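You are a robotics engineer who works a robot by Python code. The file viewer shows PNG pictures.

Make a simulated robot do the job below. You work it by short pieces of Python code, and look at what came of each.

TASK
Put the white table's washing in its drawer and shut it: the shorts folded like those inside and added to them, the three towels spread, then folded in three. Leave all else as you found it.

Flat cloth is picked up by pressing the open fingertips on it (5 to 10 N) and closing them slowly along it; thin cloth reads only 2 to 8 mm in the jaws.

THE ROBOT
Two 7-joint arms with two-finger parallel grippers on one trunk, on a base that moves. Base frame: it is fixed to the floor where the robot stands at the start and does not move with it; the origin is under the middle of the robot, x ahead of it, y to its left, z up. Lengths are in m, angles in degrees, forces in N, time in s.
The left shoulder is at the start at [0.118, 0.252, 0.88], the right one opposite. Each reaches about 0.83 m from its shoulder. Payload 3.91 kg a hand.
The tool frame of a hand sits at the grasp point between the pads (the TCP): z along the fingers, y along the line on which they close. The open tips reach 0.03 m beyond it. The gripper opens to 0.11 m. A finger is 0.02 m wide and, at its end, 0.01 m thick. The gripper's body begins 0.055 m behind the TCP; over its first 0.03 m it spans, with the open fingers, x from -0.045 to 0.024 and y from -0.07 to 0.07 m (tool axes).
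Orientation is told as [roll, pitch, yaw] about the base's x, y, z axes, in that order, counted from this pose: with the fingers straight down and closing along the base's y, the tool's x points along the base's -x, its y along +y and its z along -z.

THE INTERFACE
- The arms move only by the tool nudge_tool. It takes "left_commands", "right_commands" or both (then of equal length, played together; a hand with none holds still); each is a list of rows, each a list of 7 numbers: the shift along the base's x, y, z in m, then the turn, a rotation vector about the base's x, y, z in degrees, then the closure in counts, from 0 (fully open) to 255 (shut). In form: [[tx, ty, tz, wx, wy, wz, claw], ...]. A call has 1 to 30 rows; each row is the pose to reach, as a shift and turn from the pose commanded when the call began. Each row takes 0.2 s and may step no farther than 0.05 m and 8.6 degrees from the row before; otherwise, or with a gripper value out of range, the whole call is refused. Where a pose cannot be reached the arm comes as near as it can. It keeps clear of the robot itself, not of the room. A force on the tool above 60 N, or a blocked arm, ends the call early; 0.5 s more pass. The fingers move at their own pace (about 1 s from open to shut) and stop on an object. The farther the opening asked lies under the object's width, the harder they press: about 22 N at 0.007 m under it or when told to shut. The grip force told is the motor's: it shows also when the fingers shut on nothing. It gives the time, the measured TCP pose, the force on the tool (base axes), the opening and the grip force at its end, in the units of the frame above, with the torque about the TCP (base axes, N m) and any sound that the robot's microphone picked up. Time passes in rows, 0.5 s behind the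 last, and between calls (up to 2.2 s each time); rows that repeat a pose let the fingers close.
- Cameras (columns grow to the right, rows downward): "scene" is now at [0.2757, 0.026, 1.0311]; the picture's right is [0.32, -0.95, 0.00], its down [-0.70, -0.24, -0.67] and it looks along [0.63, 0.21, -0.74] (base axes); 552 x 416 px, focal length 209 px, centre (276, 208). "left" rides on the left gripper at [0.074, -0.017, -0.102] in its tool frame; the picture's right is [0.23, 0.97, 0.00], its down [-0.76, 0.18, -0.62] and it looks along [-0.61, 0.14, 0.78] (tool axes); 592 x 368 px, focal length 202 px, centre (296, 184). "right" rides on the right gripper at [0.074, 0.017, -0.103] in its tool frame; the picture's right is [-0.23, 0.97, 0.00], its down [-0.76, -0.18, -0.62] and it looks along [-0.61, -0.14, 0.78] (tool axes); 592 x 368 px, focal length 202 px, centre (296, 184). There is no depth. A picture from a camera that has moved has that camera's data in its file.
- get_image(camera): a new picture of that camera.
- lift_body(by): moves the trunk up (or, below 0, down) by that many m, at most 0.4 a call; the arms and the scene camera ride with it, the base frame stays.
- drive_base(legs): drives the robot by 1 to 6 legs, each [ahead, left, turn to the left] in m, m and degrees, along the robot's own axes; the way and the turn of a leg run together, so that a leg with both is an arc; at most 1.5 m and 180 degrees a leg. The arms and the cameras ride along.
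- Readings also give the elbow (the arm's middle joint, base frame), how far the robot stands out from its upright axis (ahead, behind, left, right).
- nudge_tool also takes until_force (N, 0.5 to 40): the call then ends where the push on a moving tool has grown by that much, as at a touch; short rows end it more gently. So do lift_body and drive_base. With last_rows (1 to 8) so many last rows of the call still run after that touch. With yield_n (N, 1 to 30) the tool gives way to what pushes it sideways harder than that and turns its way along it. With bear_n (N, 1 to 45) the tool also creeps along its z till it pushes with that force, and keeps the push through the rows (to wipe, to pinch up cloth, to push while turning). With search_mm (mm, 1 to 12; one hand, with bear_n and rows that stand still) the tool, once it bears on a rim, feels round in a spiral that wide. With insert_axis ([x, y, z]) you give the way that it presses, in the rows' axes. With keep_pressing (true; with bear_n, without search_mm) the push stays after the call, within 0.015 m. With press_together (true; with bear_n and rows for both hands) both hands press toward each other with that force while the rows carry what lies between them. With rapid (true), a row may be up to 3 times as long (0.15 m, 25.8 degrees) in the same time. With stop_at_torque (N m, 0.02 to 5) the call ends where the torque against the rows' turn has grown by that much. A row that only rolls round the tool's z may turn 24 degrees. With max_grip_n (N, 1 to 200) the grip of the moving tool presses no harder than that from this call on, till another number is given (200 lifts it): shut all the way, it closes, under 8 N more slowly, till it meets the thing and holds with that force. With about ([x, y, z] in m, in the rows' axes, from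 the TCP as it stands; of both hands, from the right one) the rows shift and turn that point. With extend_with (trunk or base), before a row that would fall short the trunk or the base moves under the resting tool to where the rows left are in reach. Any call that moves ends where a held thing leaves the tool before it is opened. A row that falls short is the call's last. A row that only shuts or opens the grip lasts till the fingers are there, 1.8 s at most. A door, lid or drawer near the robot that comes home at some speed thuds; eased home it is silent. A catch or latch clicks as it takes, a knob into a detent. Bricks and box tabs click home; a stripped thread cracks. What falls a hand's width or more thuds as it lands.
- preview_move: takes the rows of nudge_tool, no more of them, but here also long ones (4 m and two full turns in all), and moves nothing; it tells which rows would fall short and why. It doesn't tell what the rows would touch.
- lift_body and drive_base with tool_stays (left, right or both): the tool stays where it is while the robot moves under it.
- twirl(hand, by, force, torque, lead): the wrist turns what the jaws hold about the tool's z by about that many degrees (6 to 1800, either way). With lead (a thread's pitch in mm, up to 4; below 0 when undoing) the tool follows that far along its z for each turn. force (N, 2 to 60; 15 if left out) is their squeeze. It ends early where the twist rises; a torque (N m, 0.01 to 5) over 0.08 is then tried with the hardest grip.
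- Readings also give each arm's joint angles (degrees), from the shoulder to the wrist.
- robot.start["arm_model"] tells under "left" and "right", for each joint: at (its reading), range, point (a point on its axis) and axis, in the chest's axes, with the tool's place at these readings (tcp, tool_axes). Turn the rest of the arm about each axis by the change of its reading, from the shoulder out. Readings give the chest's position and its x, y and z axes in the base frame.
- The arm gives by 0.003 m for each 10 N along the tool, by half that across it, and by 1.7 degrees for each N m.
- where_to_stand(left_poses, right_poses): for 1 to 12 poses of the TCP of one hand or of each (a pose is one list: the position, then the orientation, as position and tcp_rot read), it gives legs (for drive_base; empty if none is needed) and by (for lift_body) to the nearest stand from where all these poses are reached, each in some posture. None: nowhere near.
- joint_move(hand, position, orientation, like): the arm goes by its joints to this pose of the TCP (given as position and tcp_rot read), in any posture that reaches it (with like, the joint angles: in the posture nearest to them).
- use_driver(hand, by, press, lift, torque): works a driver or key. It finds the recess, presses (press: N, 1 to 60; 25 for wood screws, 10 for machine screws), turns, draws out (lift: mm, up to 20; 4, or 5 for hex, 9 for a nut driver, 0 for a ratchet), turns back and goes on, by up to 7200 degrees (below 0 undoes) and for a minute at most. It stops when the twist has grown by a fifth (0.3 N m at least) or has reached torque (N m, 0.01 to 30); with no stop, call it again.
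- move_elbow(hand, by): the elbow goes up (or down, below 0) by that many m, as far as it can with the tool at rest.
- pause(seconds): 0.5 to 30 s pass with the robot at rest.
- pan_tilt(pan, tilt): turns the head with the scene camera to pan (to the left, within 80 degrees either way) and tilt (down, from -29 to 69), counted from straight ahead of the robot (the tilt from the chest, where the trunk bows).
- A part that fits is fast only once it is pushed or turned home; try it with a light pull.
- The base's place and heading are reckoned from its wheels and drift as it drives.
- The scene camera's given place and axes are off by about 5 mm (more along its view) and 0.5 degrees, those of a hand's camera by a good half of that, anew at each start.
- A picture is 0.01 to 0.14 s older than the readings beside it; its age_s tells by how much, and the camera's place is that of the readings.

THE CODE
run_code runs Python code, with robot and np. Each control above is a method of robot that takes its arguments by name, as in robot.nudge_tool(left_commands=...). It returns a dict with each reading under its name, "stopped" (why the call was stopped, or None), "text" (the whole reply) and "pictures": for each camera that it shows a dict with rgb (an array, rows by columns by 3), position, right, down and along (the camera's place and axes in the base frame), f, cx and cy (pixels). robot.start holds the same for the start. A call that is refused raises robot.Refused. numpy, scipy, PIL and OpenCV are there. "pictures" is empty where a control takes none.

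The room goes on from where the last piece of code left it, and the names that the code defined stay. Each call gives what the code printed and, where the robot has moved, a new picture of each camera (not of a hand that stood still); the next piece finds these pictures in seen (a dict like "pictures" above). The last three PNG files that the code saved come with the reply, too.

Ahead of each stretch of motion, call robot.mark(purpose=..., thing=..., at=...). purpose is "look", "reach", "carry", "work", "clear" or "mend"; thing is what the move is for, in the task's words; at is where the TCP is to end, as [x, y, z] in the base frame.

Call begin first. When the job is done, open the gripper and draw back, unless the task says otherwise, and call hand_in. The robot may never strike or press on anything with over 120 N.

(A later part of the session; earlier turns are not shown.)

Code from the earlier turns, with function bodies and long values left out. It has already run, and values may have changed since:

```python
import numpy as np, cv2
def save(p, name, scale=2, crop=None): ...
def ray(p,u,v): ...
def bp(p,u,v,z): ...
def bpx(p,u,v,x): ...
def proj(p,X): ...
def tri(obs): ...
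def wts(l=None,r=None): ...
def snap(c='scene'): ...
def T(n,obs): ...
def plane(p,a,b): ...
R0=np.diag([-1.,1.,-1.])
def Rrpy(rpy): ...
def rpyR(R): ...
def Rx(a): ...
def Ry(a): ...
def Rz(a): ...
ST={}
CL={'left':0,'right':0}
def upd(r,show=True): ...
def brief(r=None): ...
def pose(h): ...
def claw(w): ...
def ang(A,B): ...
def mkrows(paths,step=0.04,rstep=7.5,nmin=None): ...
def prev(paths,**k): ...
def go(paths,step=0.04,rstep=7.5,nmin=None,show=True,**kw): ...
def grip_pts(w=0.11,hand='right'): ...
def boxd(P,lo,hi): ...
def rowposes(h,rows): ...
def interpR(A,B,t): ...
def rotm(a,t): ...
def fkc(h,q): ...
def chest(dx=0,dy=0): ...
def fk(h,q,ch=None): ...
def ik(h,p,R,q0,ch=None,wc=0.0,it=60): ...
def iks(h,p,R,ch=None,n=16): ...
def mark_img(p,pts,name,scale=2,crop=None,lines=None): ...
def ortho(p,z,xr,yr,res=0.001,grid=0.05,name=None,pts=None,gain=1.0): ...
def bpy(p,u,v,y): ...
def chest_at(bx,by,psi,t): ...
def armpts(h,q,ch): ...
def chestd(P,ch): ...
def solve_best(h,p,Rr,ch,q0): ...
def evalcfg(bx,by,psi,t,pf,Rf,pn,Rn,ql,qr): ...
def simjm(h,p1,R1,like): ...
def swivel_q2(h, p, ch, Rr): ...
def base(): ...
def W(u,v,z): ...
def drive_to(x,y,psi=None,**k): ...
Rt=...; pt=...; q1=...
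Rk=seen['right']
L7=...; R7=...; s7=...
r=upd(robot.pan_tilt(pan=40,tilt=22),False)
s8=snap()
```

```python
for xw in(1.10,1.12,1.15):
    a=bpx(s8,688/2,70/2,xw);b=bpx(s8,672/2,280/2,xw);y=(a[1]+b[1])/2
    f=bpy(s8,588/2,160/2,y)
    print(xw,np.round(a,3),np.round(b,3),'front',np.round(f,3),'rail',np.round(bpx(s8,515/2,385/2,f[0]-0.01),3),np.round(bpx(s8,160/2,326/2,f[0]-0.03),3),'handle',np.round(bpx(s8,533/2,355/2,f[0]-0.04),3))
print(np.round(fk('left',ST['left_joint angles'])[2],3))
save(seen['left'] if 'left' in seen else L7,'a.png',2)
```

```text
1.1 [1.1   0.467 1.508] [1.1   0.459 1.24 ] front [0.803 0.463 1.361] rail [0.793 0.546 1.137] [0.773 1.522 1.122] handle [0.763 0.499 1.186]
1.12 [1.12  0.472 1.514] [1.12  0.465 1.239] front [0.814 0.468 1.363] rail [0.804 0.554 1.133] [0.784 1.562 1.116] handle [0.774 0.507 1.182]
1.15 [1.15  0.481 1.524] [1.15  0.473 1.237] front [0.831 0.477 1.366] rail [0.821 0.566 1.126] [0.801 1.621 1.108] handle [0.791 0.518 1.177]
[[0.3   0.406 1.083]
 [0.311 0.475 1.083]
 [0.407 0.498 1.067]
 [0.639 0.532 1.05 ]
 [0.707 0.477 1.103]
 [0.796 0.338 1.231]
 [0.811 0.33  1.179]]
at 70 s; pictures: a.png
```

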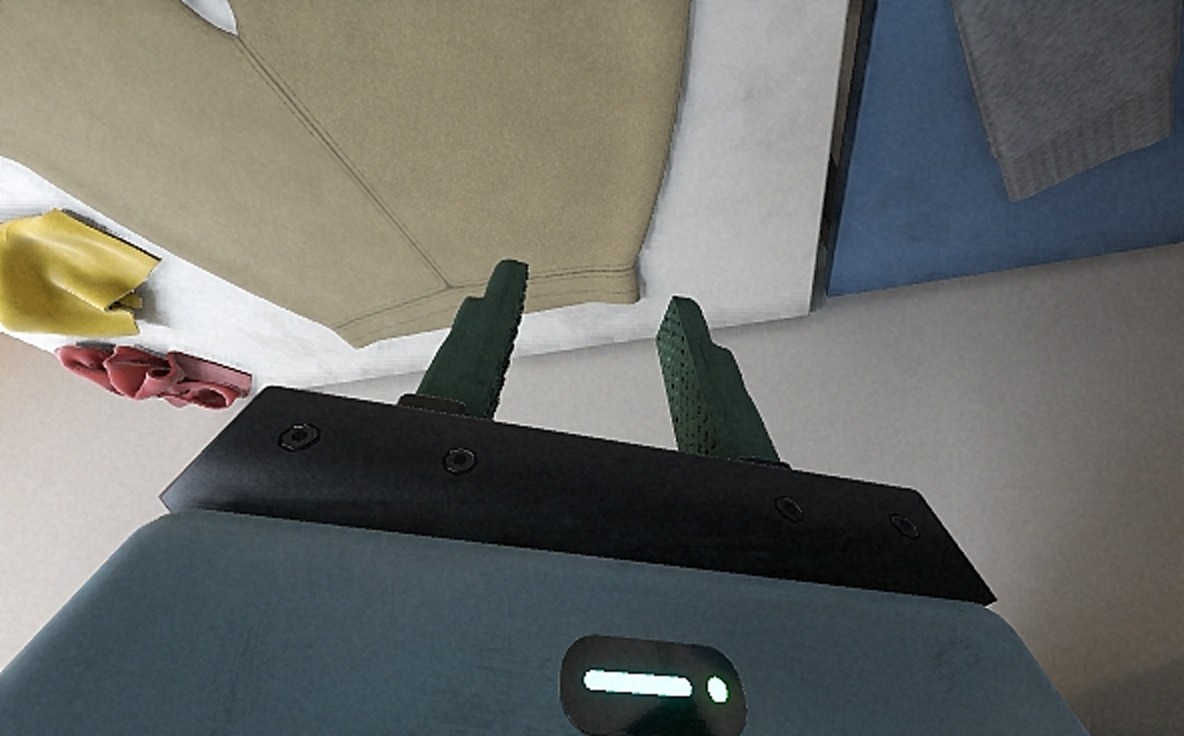

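```python
def opx(p,z,xy): return proj(p,[xy[0],xy[1],z])
def T3(n,obs,z=0.826):
    X,e=tri([(p,*opx(p,z,xy)) for p,xy in obs]);print(n,np.round(X,4),[np.round(a,1).tolist() for a in e]);return X
T3('crotch',[(s7,(0.760,0.075)),(L7,(0.765,0.0835)),(R7,(0.756,0.066))])
T3('waist c',[(s7,(0.987,0.087)),(L7,(0.990,0.092)),(R7,(0.978,0.073))])
T3('hemL in',[(s7,(0.574,0.104)),(R7,(0.571,0.095))])
T3('hemL out',[(s7,(0.565,0.382)),(R7,(0.563,0.386))])
CABlo=np.array([0.775,0.46,1.115]);CABhi=np.array([1.15,1.6,1.55])
def elbow_out(h,p,Rr,ch):
    w=np.array(p)-0.19*Rr[:,2];s=ch[0]+ch[1]@np.array([0.02,0.252 if h=='left' else -0.252,0])
    d=w-s;Ln=np.linalg.norm(d);a,b=0.334,0.309;u=d/Ln
    if Ln>a+b: return None
    x=(a*a+Ln*Ln-b*b)/(2*Ln);o=ch[1][:,1]*(1 if h=='left' else -1);o=o-(o@u)*u;o/=np.linalg.norm(o)
    e=s+x*u+np.sqrt(a*a-x*x)*o
    return np.vstack([s+(e-s)*np.linspace(0.3,1,6)[:,None],e+(w-e)*np.linspace(0,1,8)[:,None],w+(np.array(p)-0.08*Rr[:,2]-w)*np.linspace(0,1,3)[:,None]])
def scan(cfgs,bxs,bys,psis,t=0.2,top=5):
    res=[]
    for bx in bxs:
     for by in bys:
      for psi in psis:
        if any((lambda k:k[0]>0.475 and abs(k[1]-0.41)<0.1)(np.array([bx,by,0])+Rz(psi)@[0.175,s,0]) for s in(0.14,-0.14)): continue
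        ch=chest_at(bx,by,psi,t);qs=[];Ps=[];Ls=[]
        for h,p,Rr in cfgs:
            a,Ln=swivel_q2(h,p,ch,Rr);qs.append(a);Ls.append(Ln);Ps.append(elbow_out(h,p,Rr,ch))
        if any(P is None for P in Ps): continue
        cab=min(boxd(P,CABlo,CABhi) for P in Ps);arms=np.linalg.norm(Ps[0][:,None]-Ps[1][None],axis=2).min() if len(Ps)>1 else 1
        chd=min(chestd(P[8:],ch) for P in Ps)
        sc=min(min(qs),(cab-0.09)*200,(arms-0.15)*200,(chd-0.11)*200,(0.63-max(Ls))*400)
        res.append((round(sc,1),round(bx,3),round(by,3),psi,[round(q) for q in qs],'cab',round(cab,3),'arms',round(arms,2),'chest',round(chd,2),'L',round(max(Ls),3)))
    for x in sorted(res,key=lambda x:-x[0])[:top]: print('  ',*x)
pf0=[0.97,0.265,0.855];pn0=[0.635,0.36,0.855];pf1=[0.985,-0.09,0.86];pn1=[0.66,-0.215,0.86]
G=dict(bxs=np.arange(0.2,0.35,0.02),psis=range(-30,31,5))
print('A start');scan([('left',pf0,Rz(-30)@Ry(-18)@R0),('right',pn0,Rx(22)@R0)],bys=np.arange(0.05,0.42,0.025),**G)
print('A end');scan([('left',pf1,Rx(35)@Ry(-15)@R0),('right',pn1,Rx(50)@R0)],bys=np.arange(-0.3,0.1,0.025),**G)
print('B start');scan([('right',pf0,Ry(-12)@R0),('left',pn0,Rx(-15)@R0)],bys=np.arange(0.05,0.42,0.025),**G)
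print('B end');scan([('right',pf1,Rx(35)@Ry(-12)@R0),('left',pn1,Rx(10)@R0)],bys=np.arange(-0.33,0.1,0.025),**G)
```

```text
crotch [0.7667 0.0722 0.8147] [[0.1, 0.9], [0.0, 1.4], [-0.3, 0.9]]
waist c [1.0021 0.0814 0.8131] [[0.8, 0.5], [0.6, 0.5], [0.9, 1.2]]
hemL in [0.5743 0.1012 0.818 ] [[0.8, 1.2], [-1.8, 1.7]]
hemL out [0.5632 0.3803 0.8294] [[0.1, 0.2], [-0.1, 0.1]]
A start
   -1.4 0.26 0.225 0 [-1, -1] cab 0.084 arms 0.17 chest 0.18 L 0.615
   -2.3 0.22 0.3 -10 [-2, -1] cab 0.087 arms 0.16 chest 0.21 L 0.632
   -2.5 0.32 0.175 10 [-1, -2] cab 0.077 arms 0.18 chest 0.15 L 0.589
   -2.6 0.2 0.375 -20 [1, -2] cab 0.081 arms 0.17 chest 0.22 L 0.636
   -2.8 0.24 0.25 -5 [1, -3] cab 0.083 arms 0.17 chest 0.2 L 0.619
A end
   24.9 0.34 -0.05 -30 [25, 28] cab 0.354 arms 0.3 chest 0.24 L 0.526
   24.6 0.34 -0.075 -30 [29, 25] cab 0.361 arms 0.3 chest 0.23 L 0.511
   23.8 0.32 -0.1 -25 [24, 26] cab 0.374 arms 0.3 chest 0.23 L 0.535
   23.8 0.32 -0.05 -30 [24, 25] cab 0.36 arms 0.3 chest 0.25 L 0.541
   22.5 0.3 -0.05 -30 [22, 23] cab 0.368 arms 0.3 chest 0.26 L 0.557
B start
   15.5 0.26 0.125 30 [21, 18] cab 0.167 arms 0.33 chest 0.24 L 0.579
   15.5 0.26 0.15 25 [16, 22] cab 0.167 arms 0.32 chest 0.23 L 0.588
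   15.5 0.26 0.175 25 [20, 19] cab 0.167 arms 0.32 chest 0.22 L 0.575
   15.5 0.26 0.225 20 [20, 18] cab 0.167 arms 0.32 chest 0.21 L 0.574
   15.5 0.26 0.275 15 [18, 16] cab 0.167 arms 0.31 chest 0.2 L 0.577
B end
   3.2 0.34 -0.305 15 [4, 3] cab 0.423 arms 0.23 chest 0.13 L 0.579
   2.6 0.34 -0.33 20 [9, 3] cab 0.434 arms 0.24 chest 0.14 L 0.571
   2.2 0.32 -0.305 15 [2, 3] cab 0.428 arms 0.21 chest 0.15 L 0.595
   2.1 0.32 -0.33 20 [7, 2] cab 0.442 arms 0.23 chest 0.15 L 0.587
   1.4 0.3 -0.33 20 [4, 1] cab 0.452 arms 0.21 chest 0.17 L 0.603
at 70 s; pictures: none, as the robot has not moved
```

```python
def relmap(p,Rr,stand):
    """world pose at a future stand -> the same pose relative to the robot as it stands now"""
    b,ps=base();M=Rz(ps-stand[2])
    return b+M@(np.array(p,float)-[stand[0],stand[1],0]),M@Rr
Rn=Rz(-3)@Rx(-15)@Rz(-90)@R0
Rf=Rz(-28)@Rx(5)@Rz(90)@R0
SS=(0.265,0.23,20)
pl_,Rl_=relmap([0.625,0.37,0.93],Rn,SS);pr_,Rr_=relmap([0.96,0.27,0.93],Rf,SS)
path={'left':[(pl_,Rl_,claw(0.05))],'right':[(pr_,Rr_,claw(0.05))]}
o=prev(path)
if 'every row' in o['text']:
    robot.mark(purpose="reach", thing="shorts", at=[0.625,0.36,0.85])
    r=go(path)
    if not r['stopped']:
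        r=drive_to(*SS)
        upd(robot.pan_tilt(pan=-22,tilt=55),False)
        print(ST['chest position'])
        s7=snap();L7=snap('left');R7=snap('right')
        ortho(s7,0.816,(0.45,1.15),(-0.5,0.5),name='a.png')
        ortho(L7,0.816,(0.45,0.85),(0.05,0.5),res=0.0006,name='b.png');ortho(R7,0.816,(0.75,1.15),(0.05,0.5),res=0.0006,name='c.png')
```

```text
rows 13
every row is in reach
  l [0.5792, 0.1895, 0.9303] [0.0, -14.8, -122.0] F [0.0, 0.4, 0.4] w 0.0503 g 0.0 q [102.9, 20.3, -66.0, 117.6, 87.8, -99.1, -19.5] el [0.6311, 0.5161, 0.9978]
  r [0.8234, -0.0603, 0.9301] [-0.1, -5.0, 33.1] F [-0.2, -0.1, 0.2] w 0.0507 g 0.1 q [124.0, 25.3, -89.6, 61.9, 92.1, -88.0, -5.4] el [0.5241, -0.1851, 1.1031]
  > left joints allow a turn about the tool's z of: [150.0, -190.0]
  > right joints allow a turn about the tool's z of: [180.0, -160.0]
  > robot x, y, heading: [0.1973, 0.2417, -9.0]
  > stops so far: 2
  l [0.6224, 0.3714, 0.9301] [-0.1, -14.9, -92.6] F [-0.3, 0.4, 0.2] w 0.0503 g 0.1 q [102.9, 20.4, -66.0, 117.5, 87.8, -99.0, -19.5] el [0.5071, 0.6799, 0.9981]
  r [0.9578, 0.2732, 0.9304] [-0.1, -5.0, 62.5] F [0.3, -0.2, 0.0] w 0.0507 g 0.0 q [124.0, 25.2, -89.5, 61.8, 92.0, -88.0, -5.4] el [0.7579, 0.017, 1.1029]
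  > robot x, y, heading: [0.2663, 0.2275, 20.2]
  > stops so far: 2
[0.3202, 0.2453, 1.095]
at 77 s; pictures: scene, right, left, a.png, b.png, c.png
```

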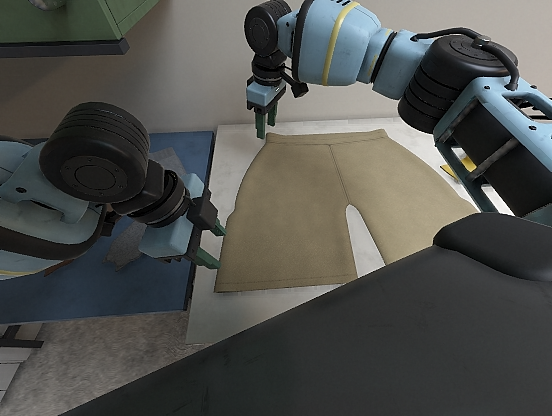

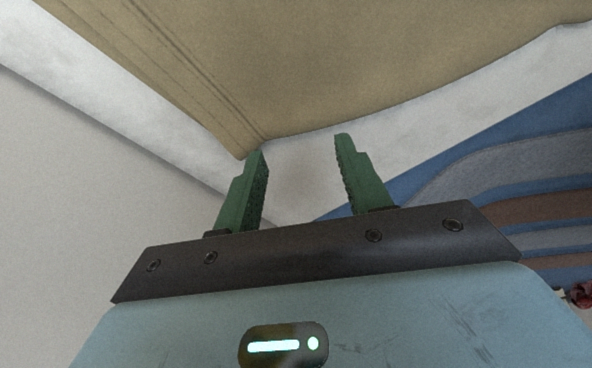

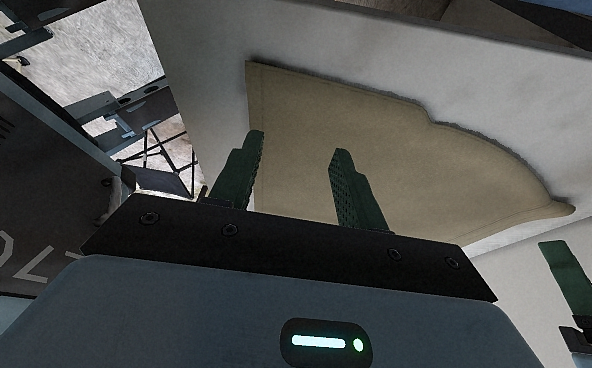

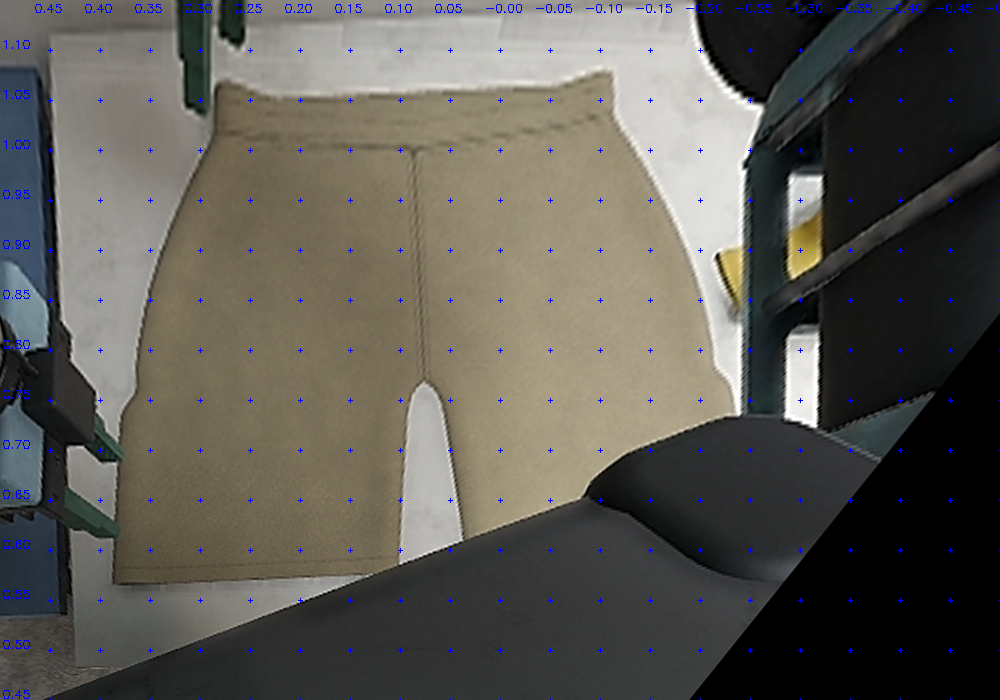

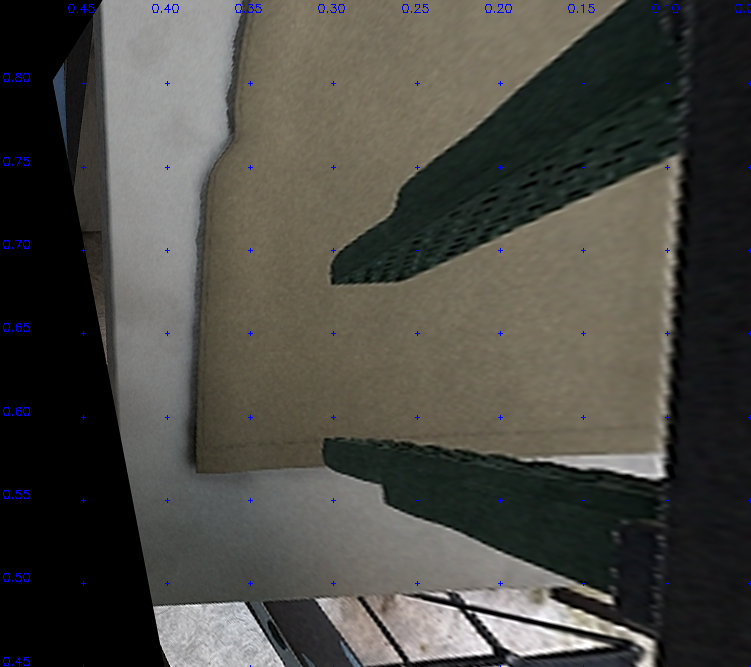

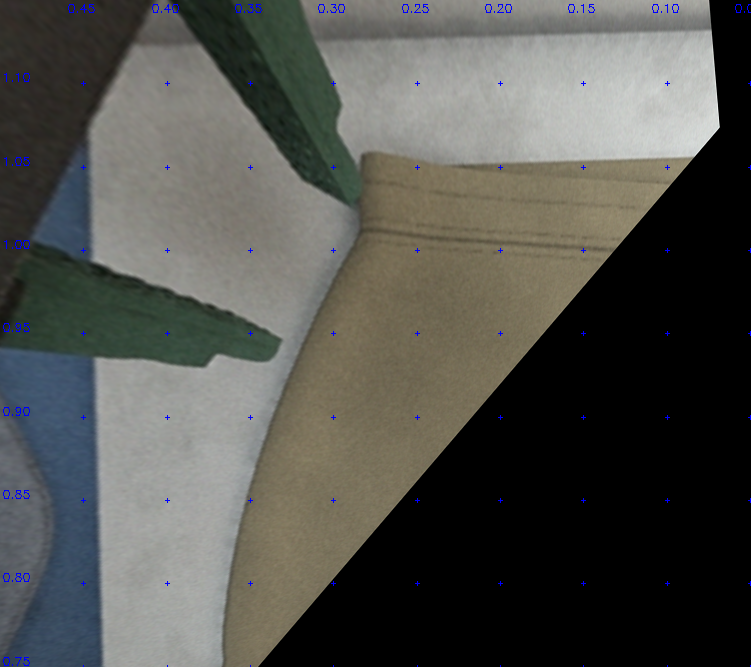

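```python
def tipTCP(tip,Rr): return np.array(tip,float)-0.03*Rr[:,2]
def tip(h):
    p,Rr=pose(h);return p+0.03*Rr[:,2]
Rn=Rz(-1)@Rx(-12)@Rz(-90)@R0
Rf=Rz(-27)@Rx(3)@Rz(90)@R0
tn=np.array([0.616,0.359,0.828]);tf=np.array([0.974,0.279,0.828])
r=go({'left':[(tipTCP(tn+[0,0,0.025],Rn),Rn,None,0.025),(tipTCP(tn,Rn),Rn,None,0.013)],'right':[(tipTCP(tf+[0,0,0.025],Rf),Rf,None,0.025),(tipTCP(tf,Rf),Rf,None,0.013)]})
r=go({h:[(pose(h)[0]-[0,0,0.025],None,None)] for h in('left','right')},step=0.003,until_force=3)
print(tip('left'),tip('right'),ST['time_s'])
```

```text
l [0.6161, 0.3648, 0.8571] [-0.2, -12.0, -91.1] F [-0.4, 0.3, 0.3] w 0.0503 g 0.0 q [96.8, 20.6, -73.3, 118.2, 77.5, -95.6, -19.0] el [0.495, 0.676, 0.9619]
  r [0.9732, 0.2777, 0.858] [0.1, -3.0, 62.9] F [0.1, 0.0, 0.3] w 0.0507 g 0.1 q [117.3, 20.5, -90.2, 52.0, 88.9, -84.0, -10.9] el [0.7569, 0.0449, 1.065]
  > left joints allow a turn about the tool's z of: [150.0, -190.0]
  > right joints allow a turn about the tool's z of: [180.0, -160.0]
  > robot x, y, heading: [0.2664, 0.2275, 20.3]
  > stops so far: 2
STOPPED: stopped in row 4 (left hand): the force on the tool changed by as much as was asked; the commanded pose now lies on the row's line, as far along as the tool got
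  l [0.616, 0.3647, 0.8534] [-0.2, -12.0, -91.1] F [-0.3, 0.5, 1.7] w 0.0503 g 0.1 q [96.5, 20.6, -73.6, 118.0, 77.0, -95.3, -19.2] el [0.4938, 0.6759, 0.96]
  r [0.9724, 0.2774, 0.8529] [0.0, -3.0, 62.9] F [0.4, -0.2, -0.1] w 0.0593 g 0.0 q [116.8, 20.6, -90.1, 52.2, 88.5, -83.6, -10.7] el [0.7559, 0.0451, 1.0619]
  > left joints allow a turn about the tool's z of: [150.0, -190.0]
  > right joints allow a turn about the tool's z of: [180.0, -160.0]
  > robot x, y, heading: [0.2664, 0.2275, 20.3]
  > stops so far: 2
  > stopped in row 4 (left hand): the force on the tool changed by as much as was asked; the commanded pose now lies on the row's line, as far along as the tool got
[0.61577556 0.35846585 0.82405575] [0.97311524 0.2787977  0.82294111] 79.9
at 80 s; pictures: scene, right, left
```

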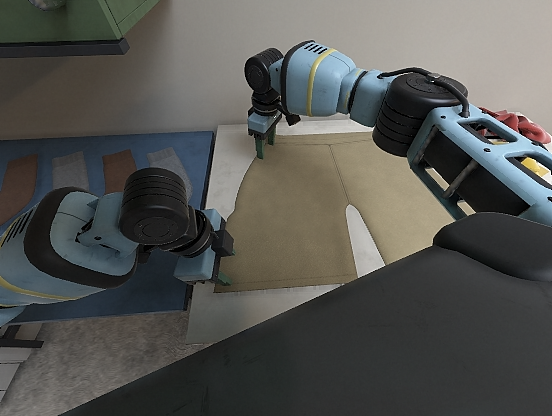

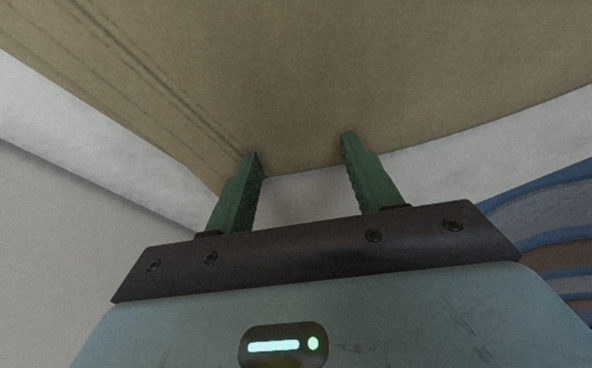

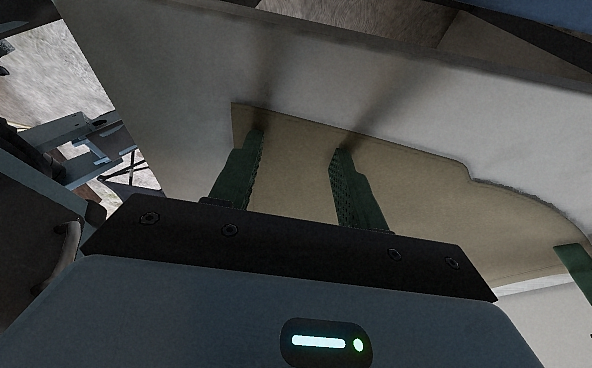

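```python
def pinch(shifts,bear=7,still=5,n=10,end=3,show=True):
    """shifts: {hand: xyz shift made while closing}"""
    rows={}
    for h,s in shifts.items():
        c0=claw(ST[h+'_gripper_width']);s=np.array(s,float);rw=[[0,0,0,0,0,0,c0]]*still
        for i in range(1,n+1):
            t=i/n;rw=rw+[[*map(float,s*t),0,0,0,int(round(c0+(255-c0)*t))]]
        rw=rw+[rw[-1]]*end;rows[h+'_commands']=rw;CL[h]=255
    return upd(robot.nudge_tool(**rows,bear_n=bear),show)
robot.mark(purpose="work", thing="shorts", at=[0.64,0.365,0.85])
r=pinch({'left':[0.022,0,0],'right':0.025*np.array([-0.89,0.45,0])})
print(tip('left'),tip('right'),ST['time_s'])
save(snap('left'),'a.png',3,(150,50,450,250));save(snap('right'),'b.png',3,(150,50,450,250))
```

```text
l [0.6368, 0.3641, 0.8528] [0.0, -12.1, -91.1] F [-2.4, 1.1, 7.0] w 0.0101 g 20.9 q [97.1, 19.2, -73.4, 113.5, 76.9, -94.8, -22.2] el [0.5, 0.6699, 0.963]
  r [0.951, 0.2879, 0.8495] [-0.1, -3.2, 62.8] F [2.2, -2.0, 7.2] w 0.0062 g 6.0 q [116.1, 21.9, -89.7, 58.8, 87.3, -83.3, -5.4] el [0.7569, 0.0371, 1.0591]
  > left joints allow a turn about the tool's z of: [150.0, -200.0]
  > right joints allow a turn about the tool's z of: [180.0, -160.0]
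  > robot x, y, heading: [0.2664, 0.2275, 20.3]
  > stops so far: 2
[0.63667928 0.3578126  0.8234665 ] [0.95181205 0.28936552 0.81954682] 83.8
at 84 s; pictures: scene, right, left, a.png, b.png
```

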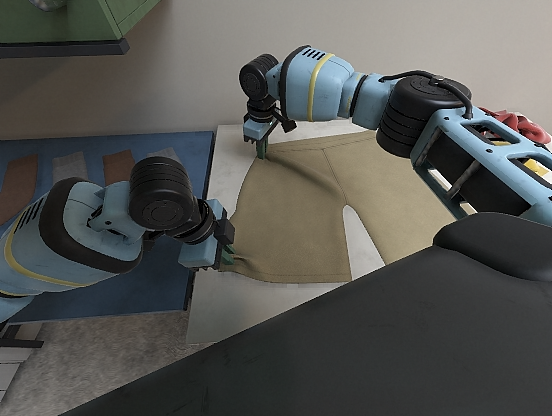

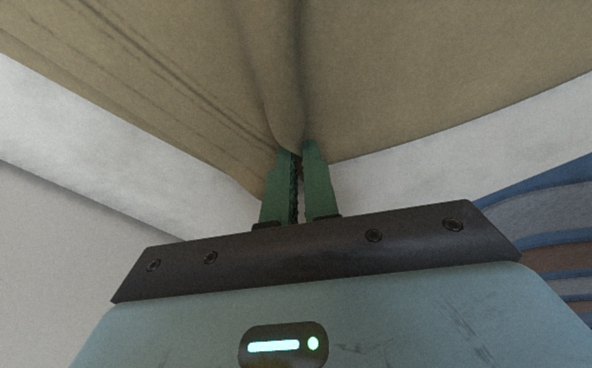

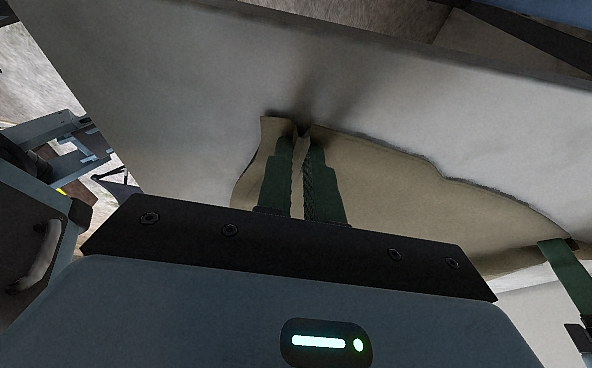

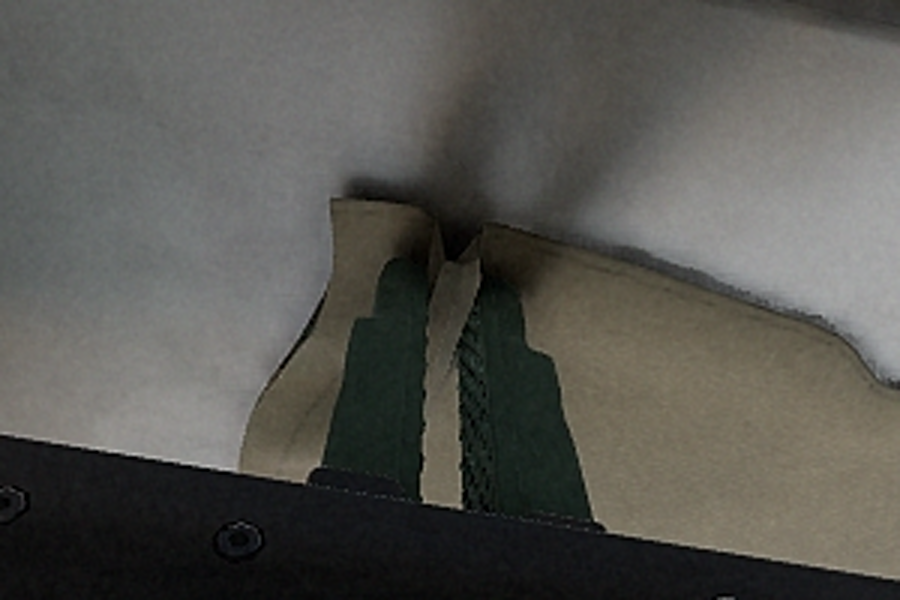

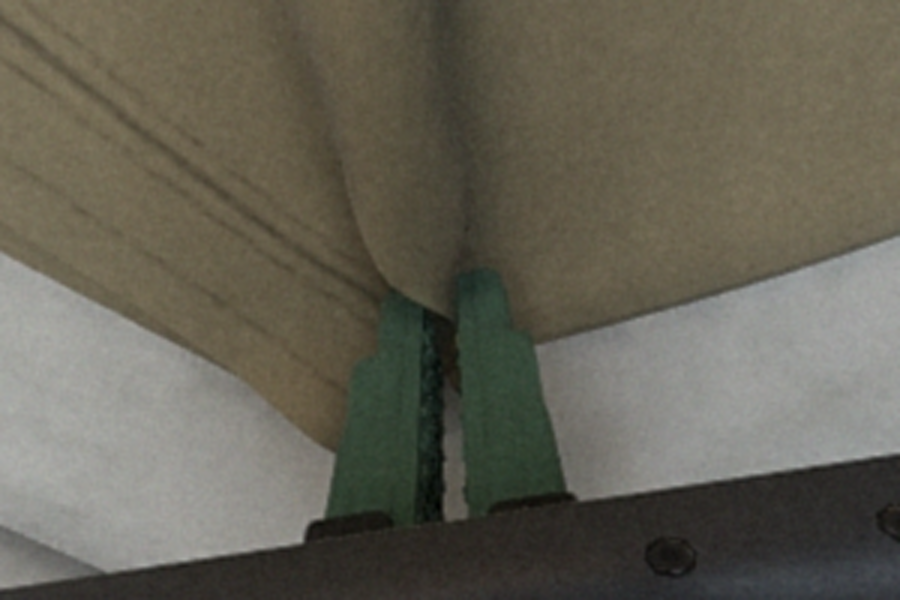

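```python
s9=snap();ortho(s9,0.82,(0.45,1.15),(-0.4,0.5),name='a.png')
def chk(name,stand,lp,lR,rp,rR):
    ch=chest_at(*stand,0.2);a=swivel_q2('left',tipTCP(lp,lR),ch,lR);b=swivel_q2('right',tipTCP(rp,rR),ch,rR)
    A=elbow_out('left',tipTCP(lp,lR),lR,ch);B=elbow_out('right',tipTCP(rp,rR),rR,ch)
    print(name,'L q2 %.0f len %.3f | R q2 %.0f len %.3f'%(*a,*b),'' if A is None or B is None else 'arms %.2f chest %.2f'%(np.linalg.norm(A[:,None]-B[None],axis=2).min(),chestd(A[8:],ch)))
b0,ps0=base();S0=(b0[0],b0[1],ps0)
Rn0=pose('left')[1];Rf0=pose('right')[1]
chk('now',S0,tip('left'),Rn0,tip('right'),Rf0)
Rf1=Ry(-8)@Rx(35)@Rz(12)@Rf0;Rn1=Rn0
n1=np.array([0.64,0.29,0.965]);f1=np.array([0.955,0.245,0.93])
chk('p1',S0,n1,Rn1,f1,Rf1)
d=np.array([0.012,-0.315,0])
Rn3=Rz(5)@Rx(22)@Rn0;Rf3=Ry(-10)@Rx(45)@Rz(35)@Rf0
for E in[(0.32,-0.31,15),(0.33,-0.3,15),(0.33,-0.33,18),(0.33,-0.27,10)]:
    chk('p2 '+str(E),E,n1+d,Rn1,f1+d,Rf1)
    chk('p3',E,[0.66,-0.215,0.84],Rn3,[0.968,-0.12,0.84],Rf3)
print(Rf3,Rn3)
```

```text
now L q2 16 len 0.401 | R q2 17 len 0.586 arms 0.32 chest 0.21
p1 L q2 5 len 0.432 | R q2 45 len 0.513 arms 0.33 chest 0.15
p2 (0.32, -0.31, 15) L q2 51 len 0.348 | R q2 4 len 0.584 arms 0.33 chest 0.20
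p3 L q2 3 len 0.396 | R q2 17 len 0.556 arms 0.26 chest 0.15
p2 (0.33, -0.3, 15) L q2 51 len 0.336 | R q2 7 len 0.570 arms 0.33 chest 0.19
p3 L q2 1 len 0.393 | R q2 19 len 0.543 arms 0.27 chest 0.14
p2 (0.33, -0.33, 18) L q2 50 len 0.355 | R q2 7 len 0.574 arms 0.33 chest 0.21
p3 L q2 4 len 0.389 | R q2 20 len 0.544 arms 0.27 chest 0.14
p2 (0.33, -0.27, 10) L q2 53 len 0.311 | R q2 4 len 0.577 arms 0.33 chest 0.17
p3 L q2 1 len 0.391 | R q2 16 len 0.553 arms 0.26 chest 0.13
[[ 0.26176162 -0.95884138  0.11001847]
 [-0.66000041 -0.09466479  0.74527716]
 [-0.7041877  -0.26769719 -0.65761531]] [[-0.06714387  0.99756245 -0.01899656]
 [ 0.98283025  0.06940786  0.17095981]
 [ 0.1718616  -0.00719149 -0.98509486]]
at 84 s; pictures: a.png
```

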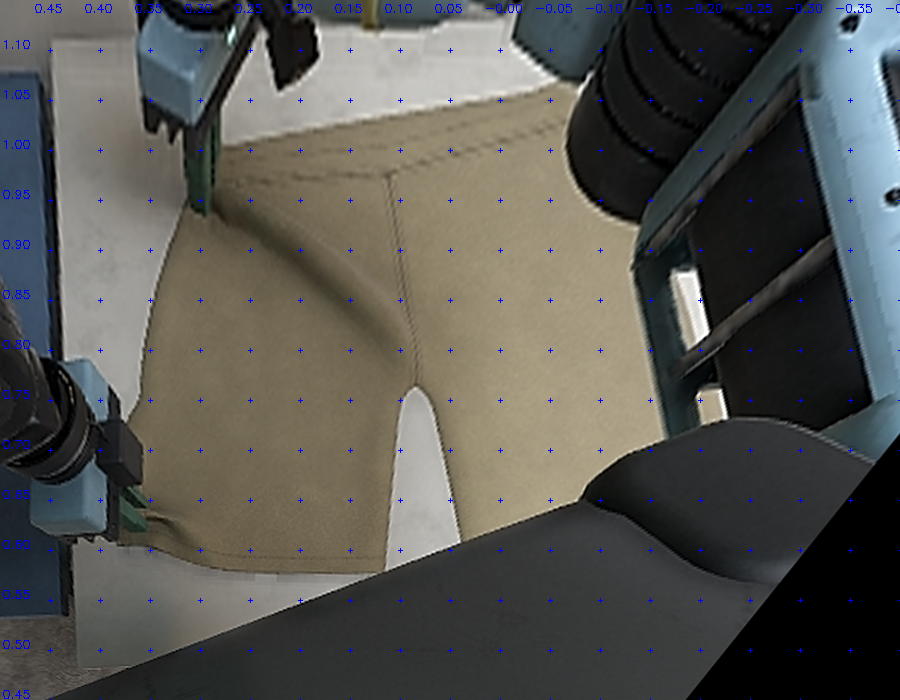

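```python
robot.mark(purpose="work", thing="shorts", at=[0.66,-0.215,0.87])
f1=np.array([0.955,0.24,0.925])
r=go({'left':[(tipTCP([0.638,0.345,0.88],Rn0),Rn0,255,0.02),(tipTCP(n1,Rn1),Rn1,255,0.02)],
      'right':[(tipTCP([0.952,0.278,0.865],interpR(Rf0,Rf1,0.3)),interpR(Rf0,Rf1,0.3),255,0.02),(tipTCP(f1,Rf1),Rf1,255,0.02)]},rstep=5)
s9=snap();save(s9,'a.png',2)
```

```text
l [0.6409, 0.2968, 0.9921] [0.1, -12.2, -91.0] F [0.0, 0.5, -0.5] w 0.0101 g 20.7 q [117.2, 6.8, -70.2, 106.6, 94.5, -97.6, -11.3] el [0.557, 0.615, 1.074]
  r [0.9507, 0.2226, 0.9447] [0.7, -38.6, 77.2] F [-0.6, 0.2, -0.1] w 0.0055 g 4.8 q [110.9, 50.0, -73.5, 85.7, 99.2, -63.1, -25.6] el [0.7261, -0.1252, 1.0521]
  > left joints allow a turn about the tool's z of: [160.0, -180.0]
  > right joints allow a turn about the tool's z of: [200.0, -140.0]
  > robot x, y, heading: [0.2664, 0.2275, 20.3]
  > stops so far: 2
at 86 s; pictures: scene, right, left, a.png
```

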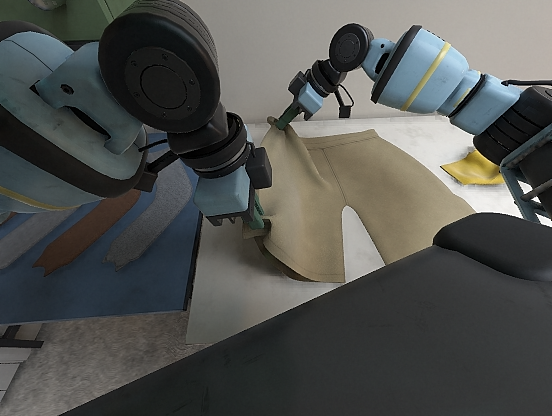

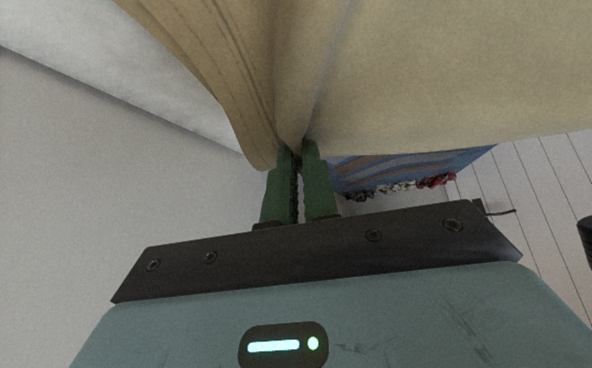

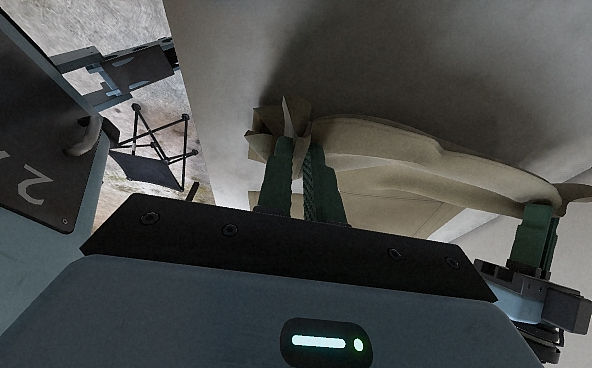

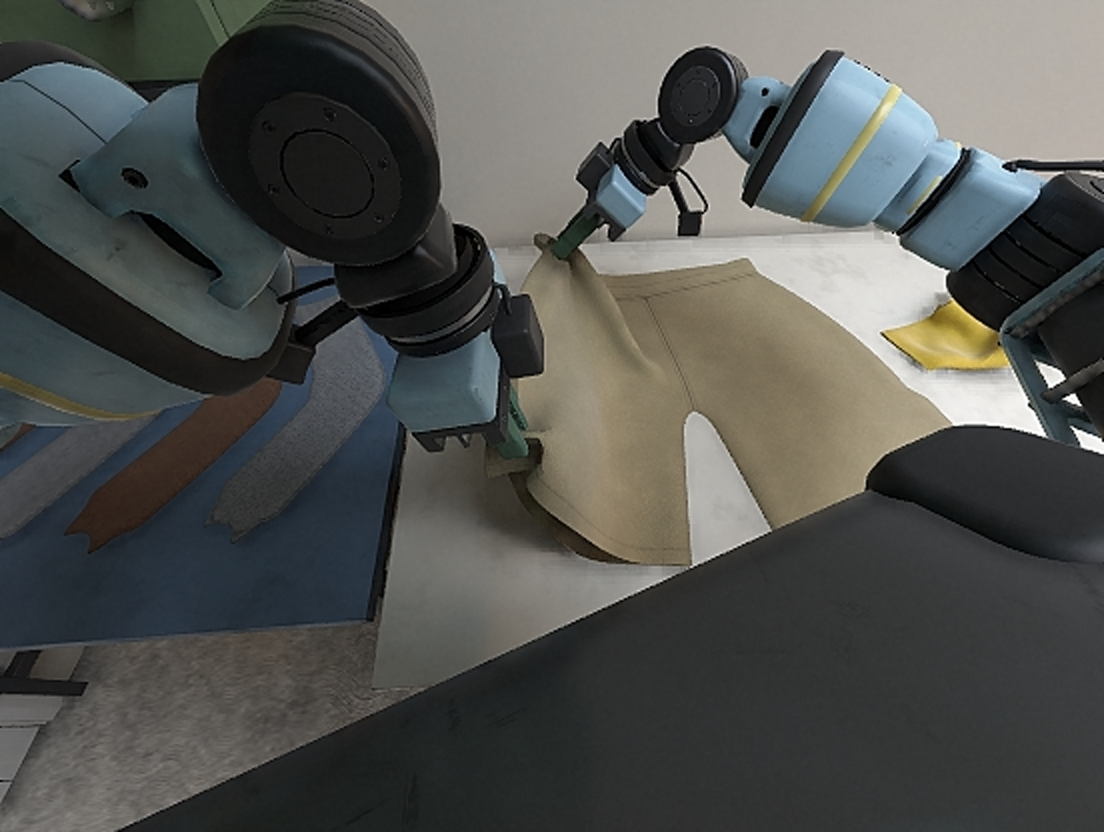

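```python
b0,ps0=base()
r=drive_to(b0[0]+0.015,b0[1]-0.30)
s9=snap();save(s9,'a.png',2);ortho(s9,0.82,(0.45,1.15),(-0.5,0.4),name='b.png');print(tip('left'),tip('right'))
```

```text
l [0.6585, 0.0019, 0.9915] [0.1, -12.3, -90.5] F [0.0, 0.4, -0.4] w 0.0101 g 21.0 q [117.1, 6.8, -70.2, 106.6, 94.4, -97.6, -11.4] el [0.571, 0.32, 1.073]
  r [0.9683, -0.0699, 0.9445] [0.8, -38.9, 77.5] F [-0.2, 0.2, -0.4] w 0.0055 g 4.9 q [110.7, 50.2, -73.3, 85.8, 99.4, -62.8, -25.7] el [0.7461, -0.42, 1.0518]
  > robot x, y, heading: [0.2862, -0.0696, 20.8]
  > stops so far: 2
[ 0.65849659 -0.00449112  0.96218868] [ 0.97196815 -0.0514188   0.92115498]
at 90 s; pictures: scene, right, left, a.png, b.png
```

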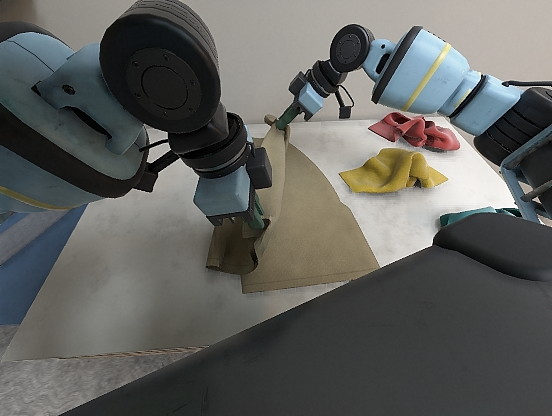

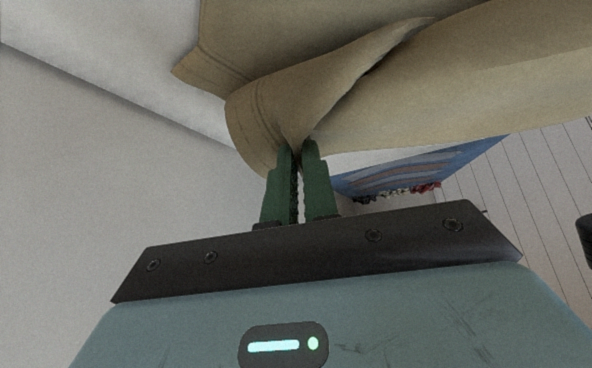

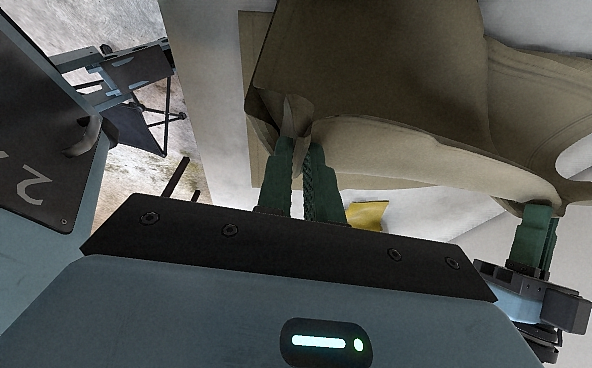

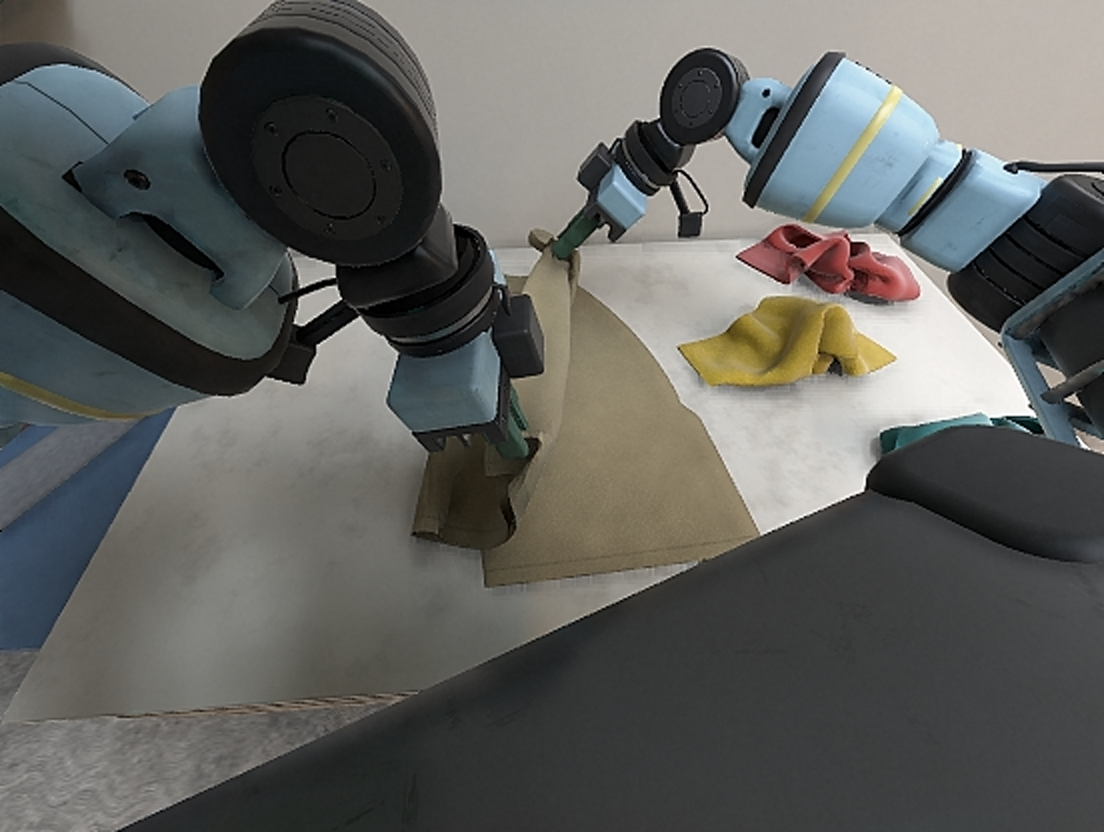

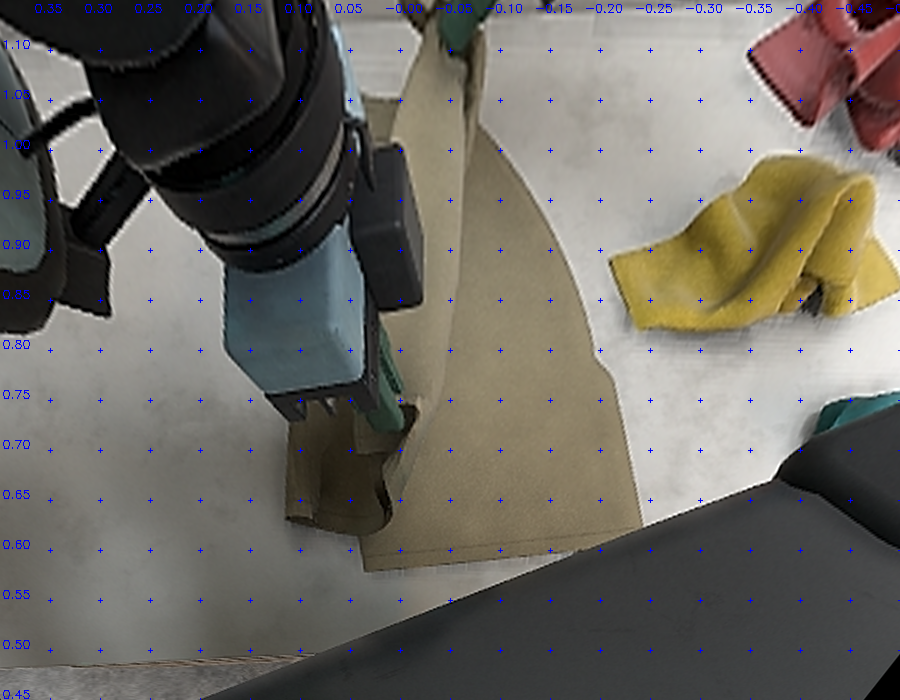

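```python
Rn0=pose('left')[1];Rf1=pose('right')[1]
Rn3=Rz(8)@Rx(14)@Rz(-90)@R0;Rf3=Rz(18)@Rx(48)@Ry(-10)@Rz(90)@R0
n3=np.array([0.678,-0.208,0.86]);f3=np.array([0.982,-0.10,0.862])
for E in[(0.33,-0.30,15),(0.33,-0.32,17),(0.335,-0.29,12)]:
    chk('p2 '+str(E),E,tip('left'),Rn0,tip('right'),Rf1)
    chk('p3',E,n3,Rn3,f3,Rf3)
print(ang(Rf1,Rf3),Rf1[:,2],Rf3[:,2])
r=drive_to(0.33,-0.30,15,tool_stays='both')
print(tip('left'),tip('right'),ST['time_s'])
s9=snap();save(s9,'a.png',2);ortho(s9,0.82,(0.45,1.15),(-0.5,0.4),name='b.png');
```

```text
p2 (0.33, -0.3, 15) L q2 53 len 0.345 | R q2 3 len 0.585 arms 0.34 chest 0.20
p3 L q2 -0 len 0.415 | R q2 11 len 0.594 arms 0.24 chest 0.15
p2 (0.33, -0.32, 17) L q2 53 len 0.359 | R q2 3 len 0.588 arms 0.34 chest 0.22
p3 L q2 1 len 0.412 | R q2 11 len 0.594 arms 0.25 chest 0.15
p2 (0.335, -0.29, 12) L q2 57 len 0.325 | R q2 0 len 0.589 arms 0.34 chest 0.19
p3 L q2 1 len 0.404 | R q2 7 len 0.599 arms 0.24 chest 0.14
25.93271926696385 [ 0.12227161  0.61604003 -0.77816729] [-0.06100634  0.7496955  -0.65896501]
  l [0.6579, -0.001, 0.9917] [0.2, -12.3, -90.5] F [-0.2, 0.7, -0.3] w 0.0101 g 21.2 q [108.0, 53.3, -56.4, 125.6, 104.4, -102.9, -32.0] el [0.477, 0.256, 1.0519]
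  r [0.9675, -0.0719, 0.9445] [0.5, -38.8, 77.7] F [-0.2, 0.4, -0.5] w 0.0055 g 4.3 q [116.0, 7.6, -78.8, 59.3, 89.4, -58.7, -13.8] el [0.7931, -0.4559, 1.062]
  > robot x, y, heading: [0.3302, -0.3069, 15.4]
  > stops so far: 2
[ 0.65794895 -0.00739154  0.96238881] [ 0.97124863 -0.05347831  0.92112075] 95.9
at 96 s; pictures: scene, left, a.png, b.png
```

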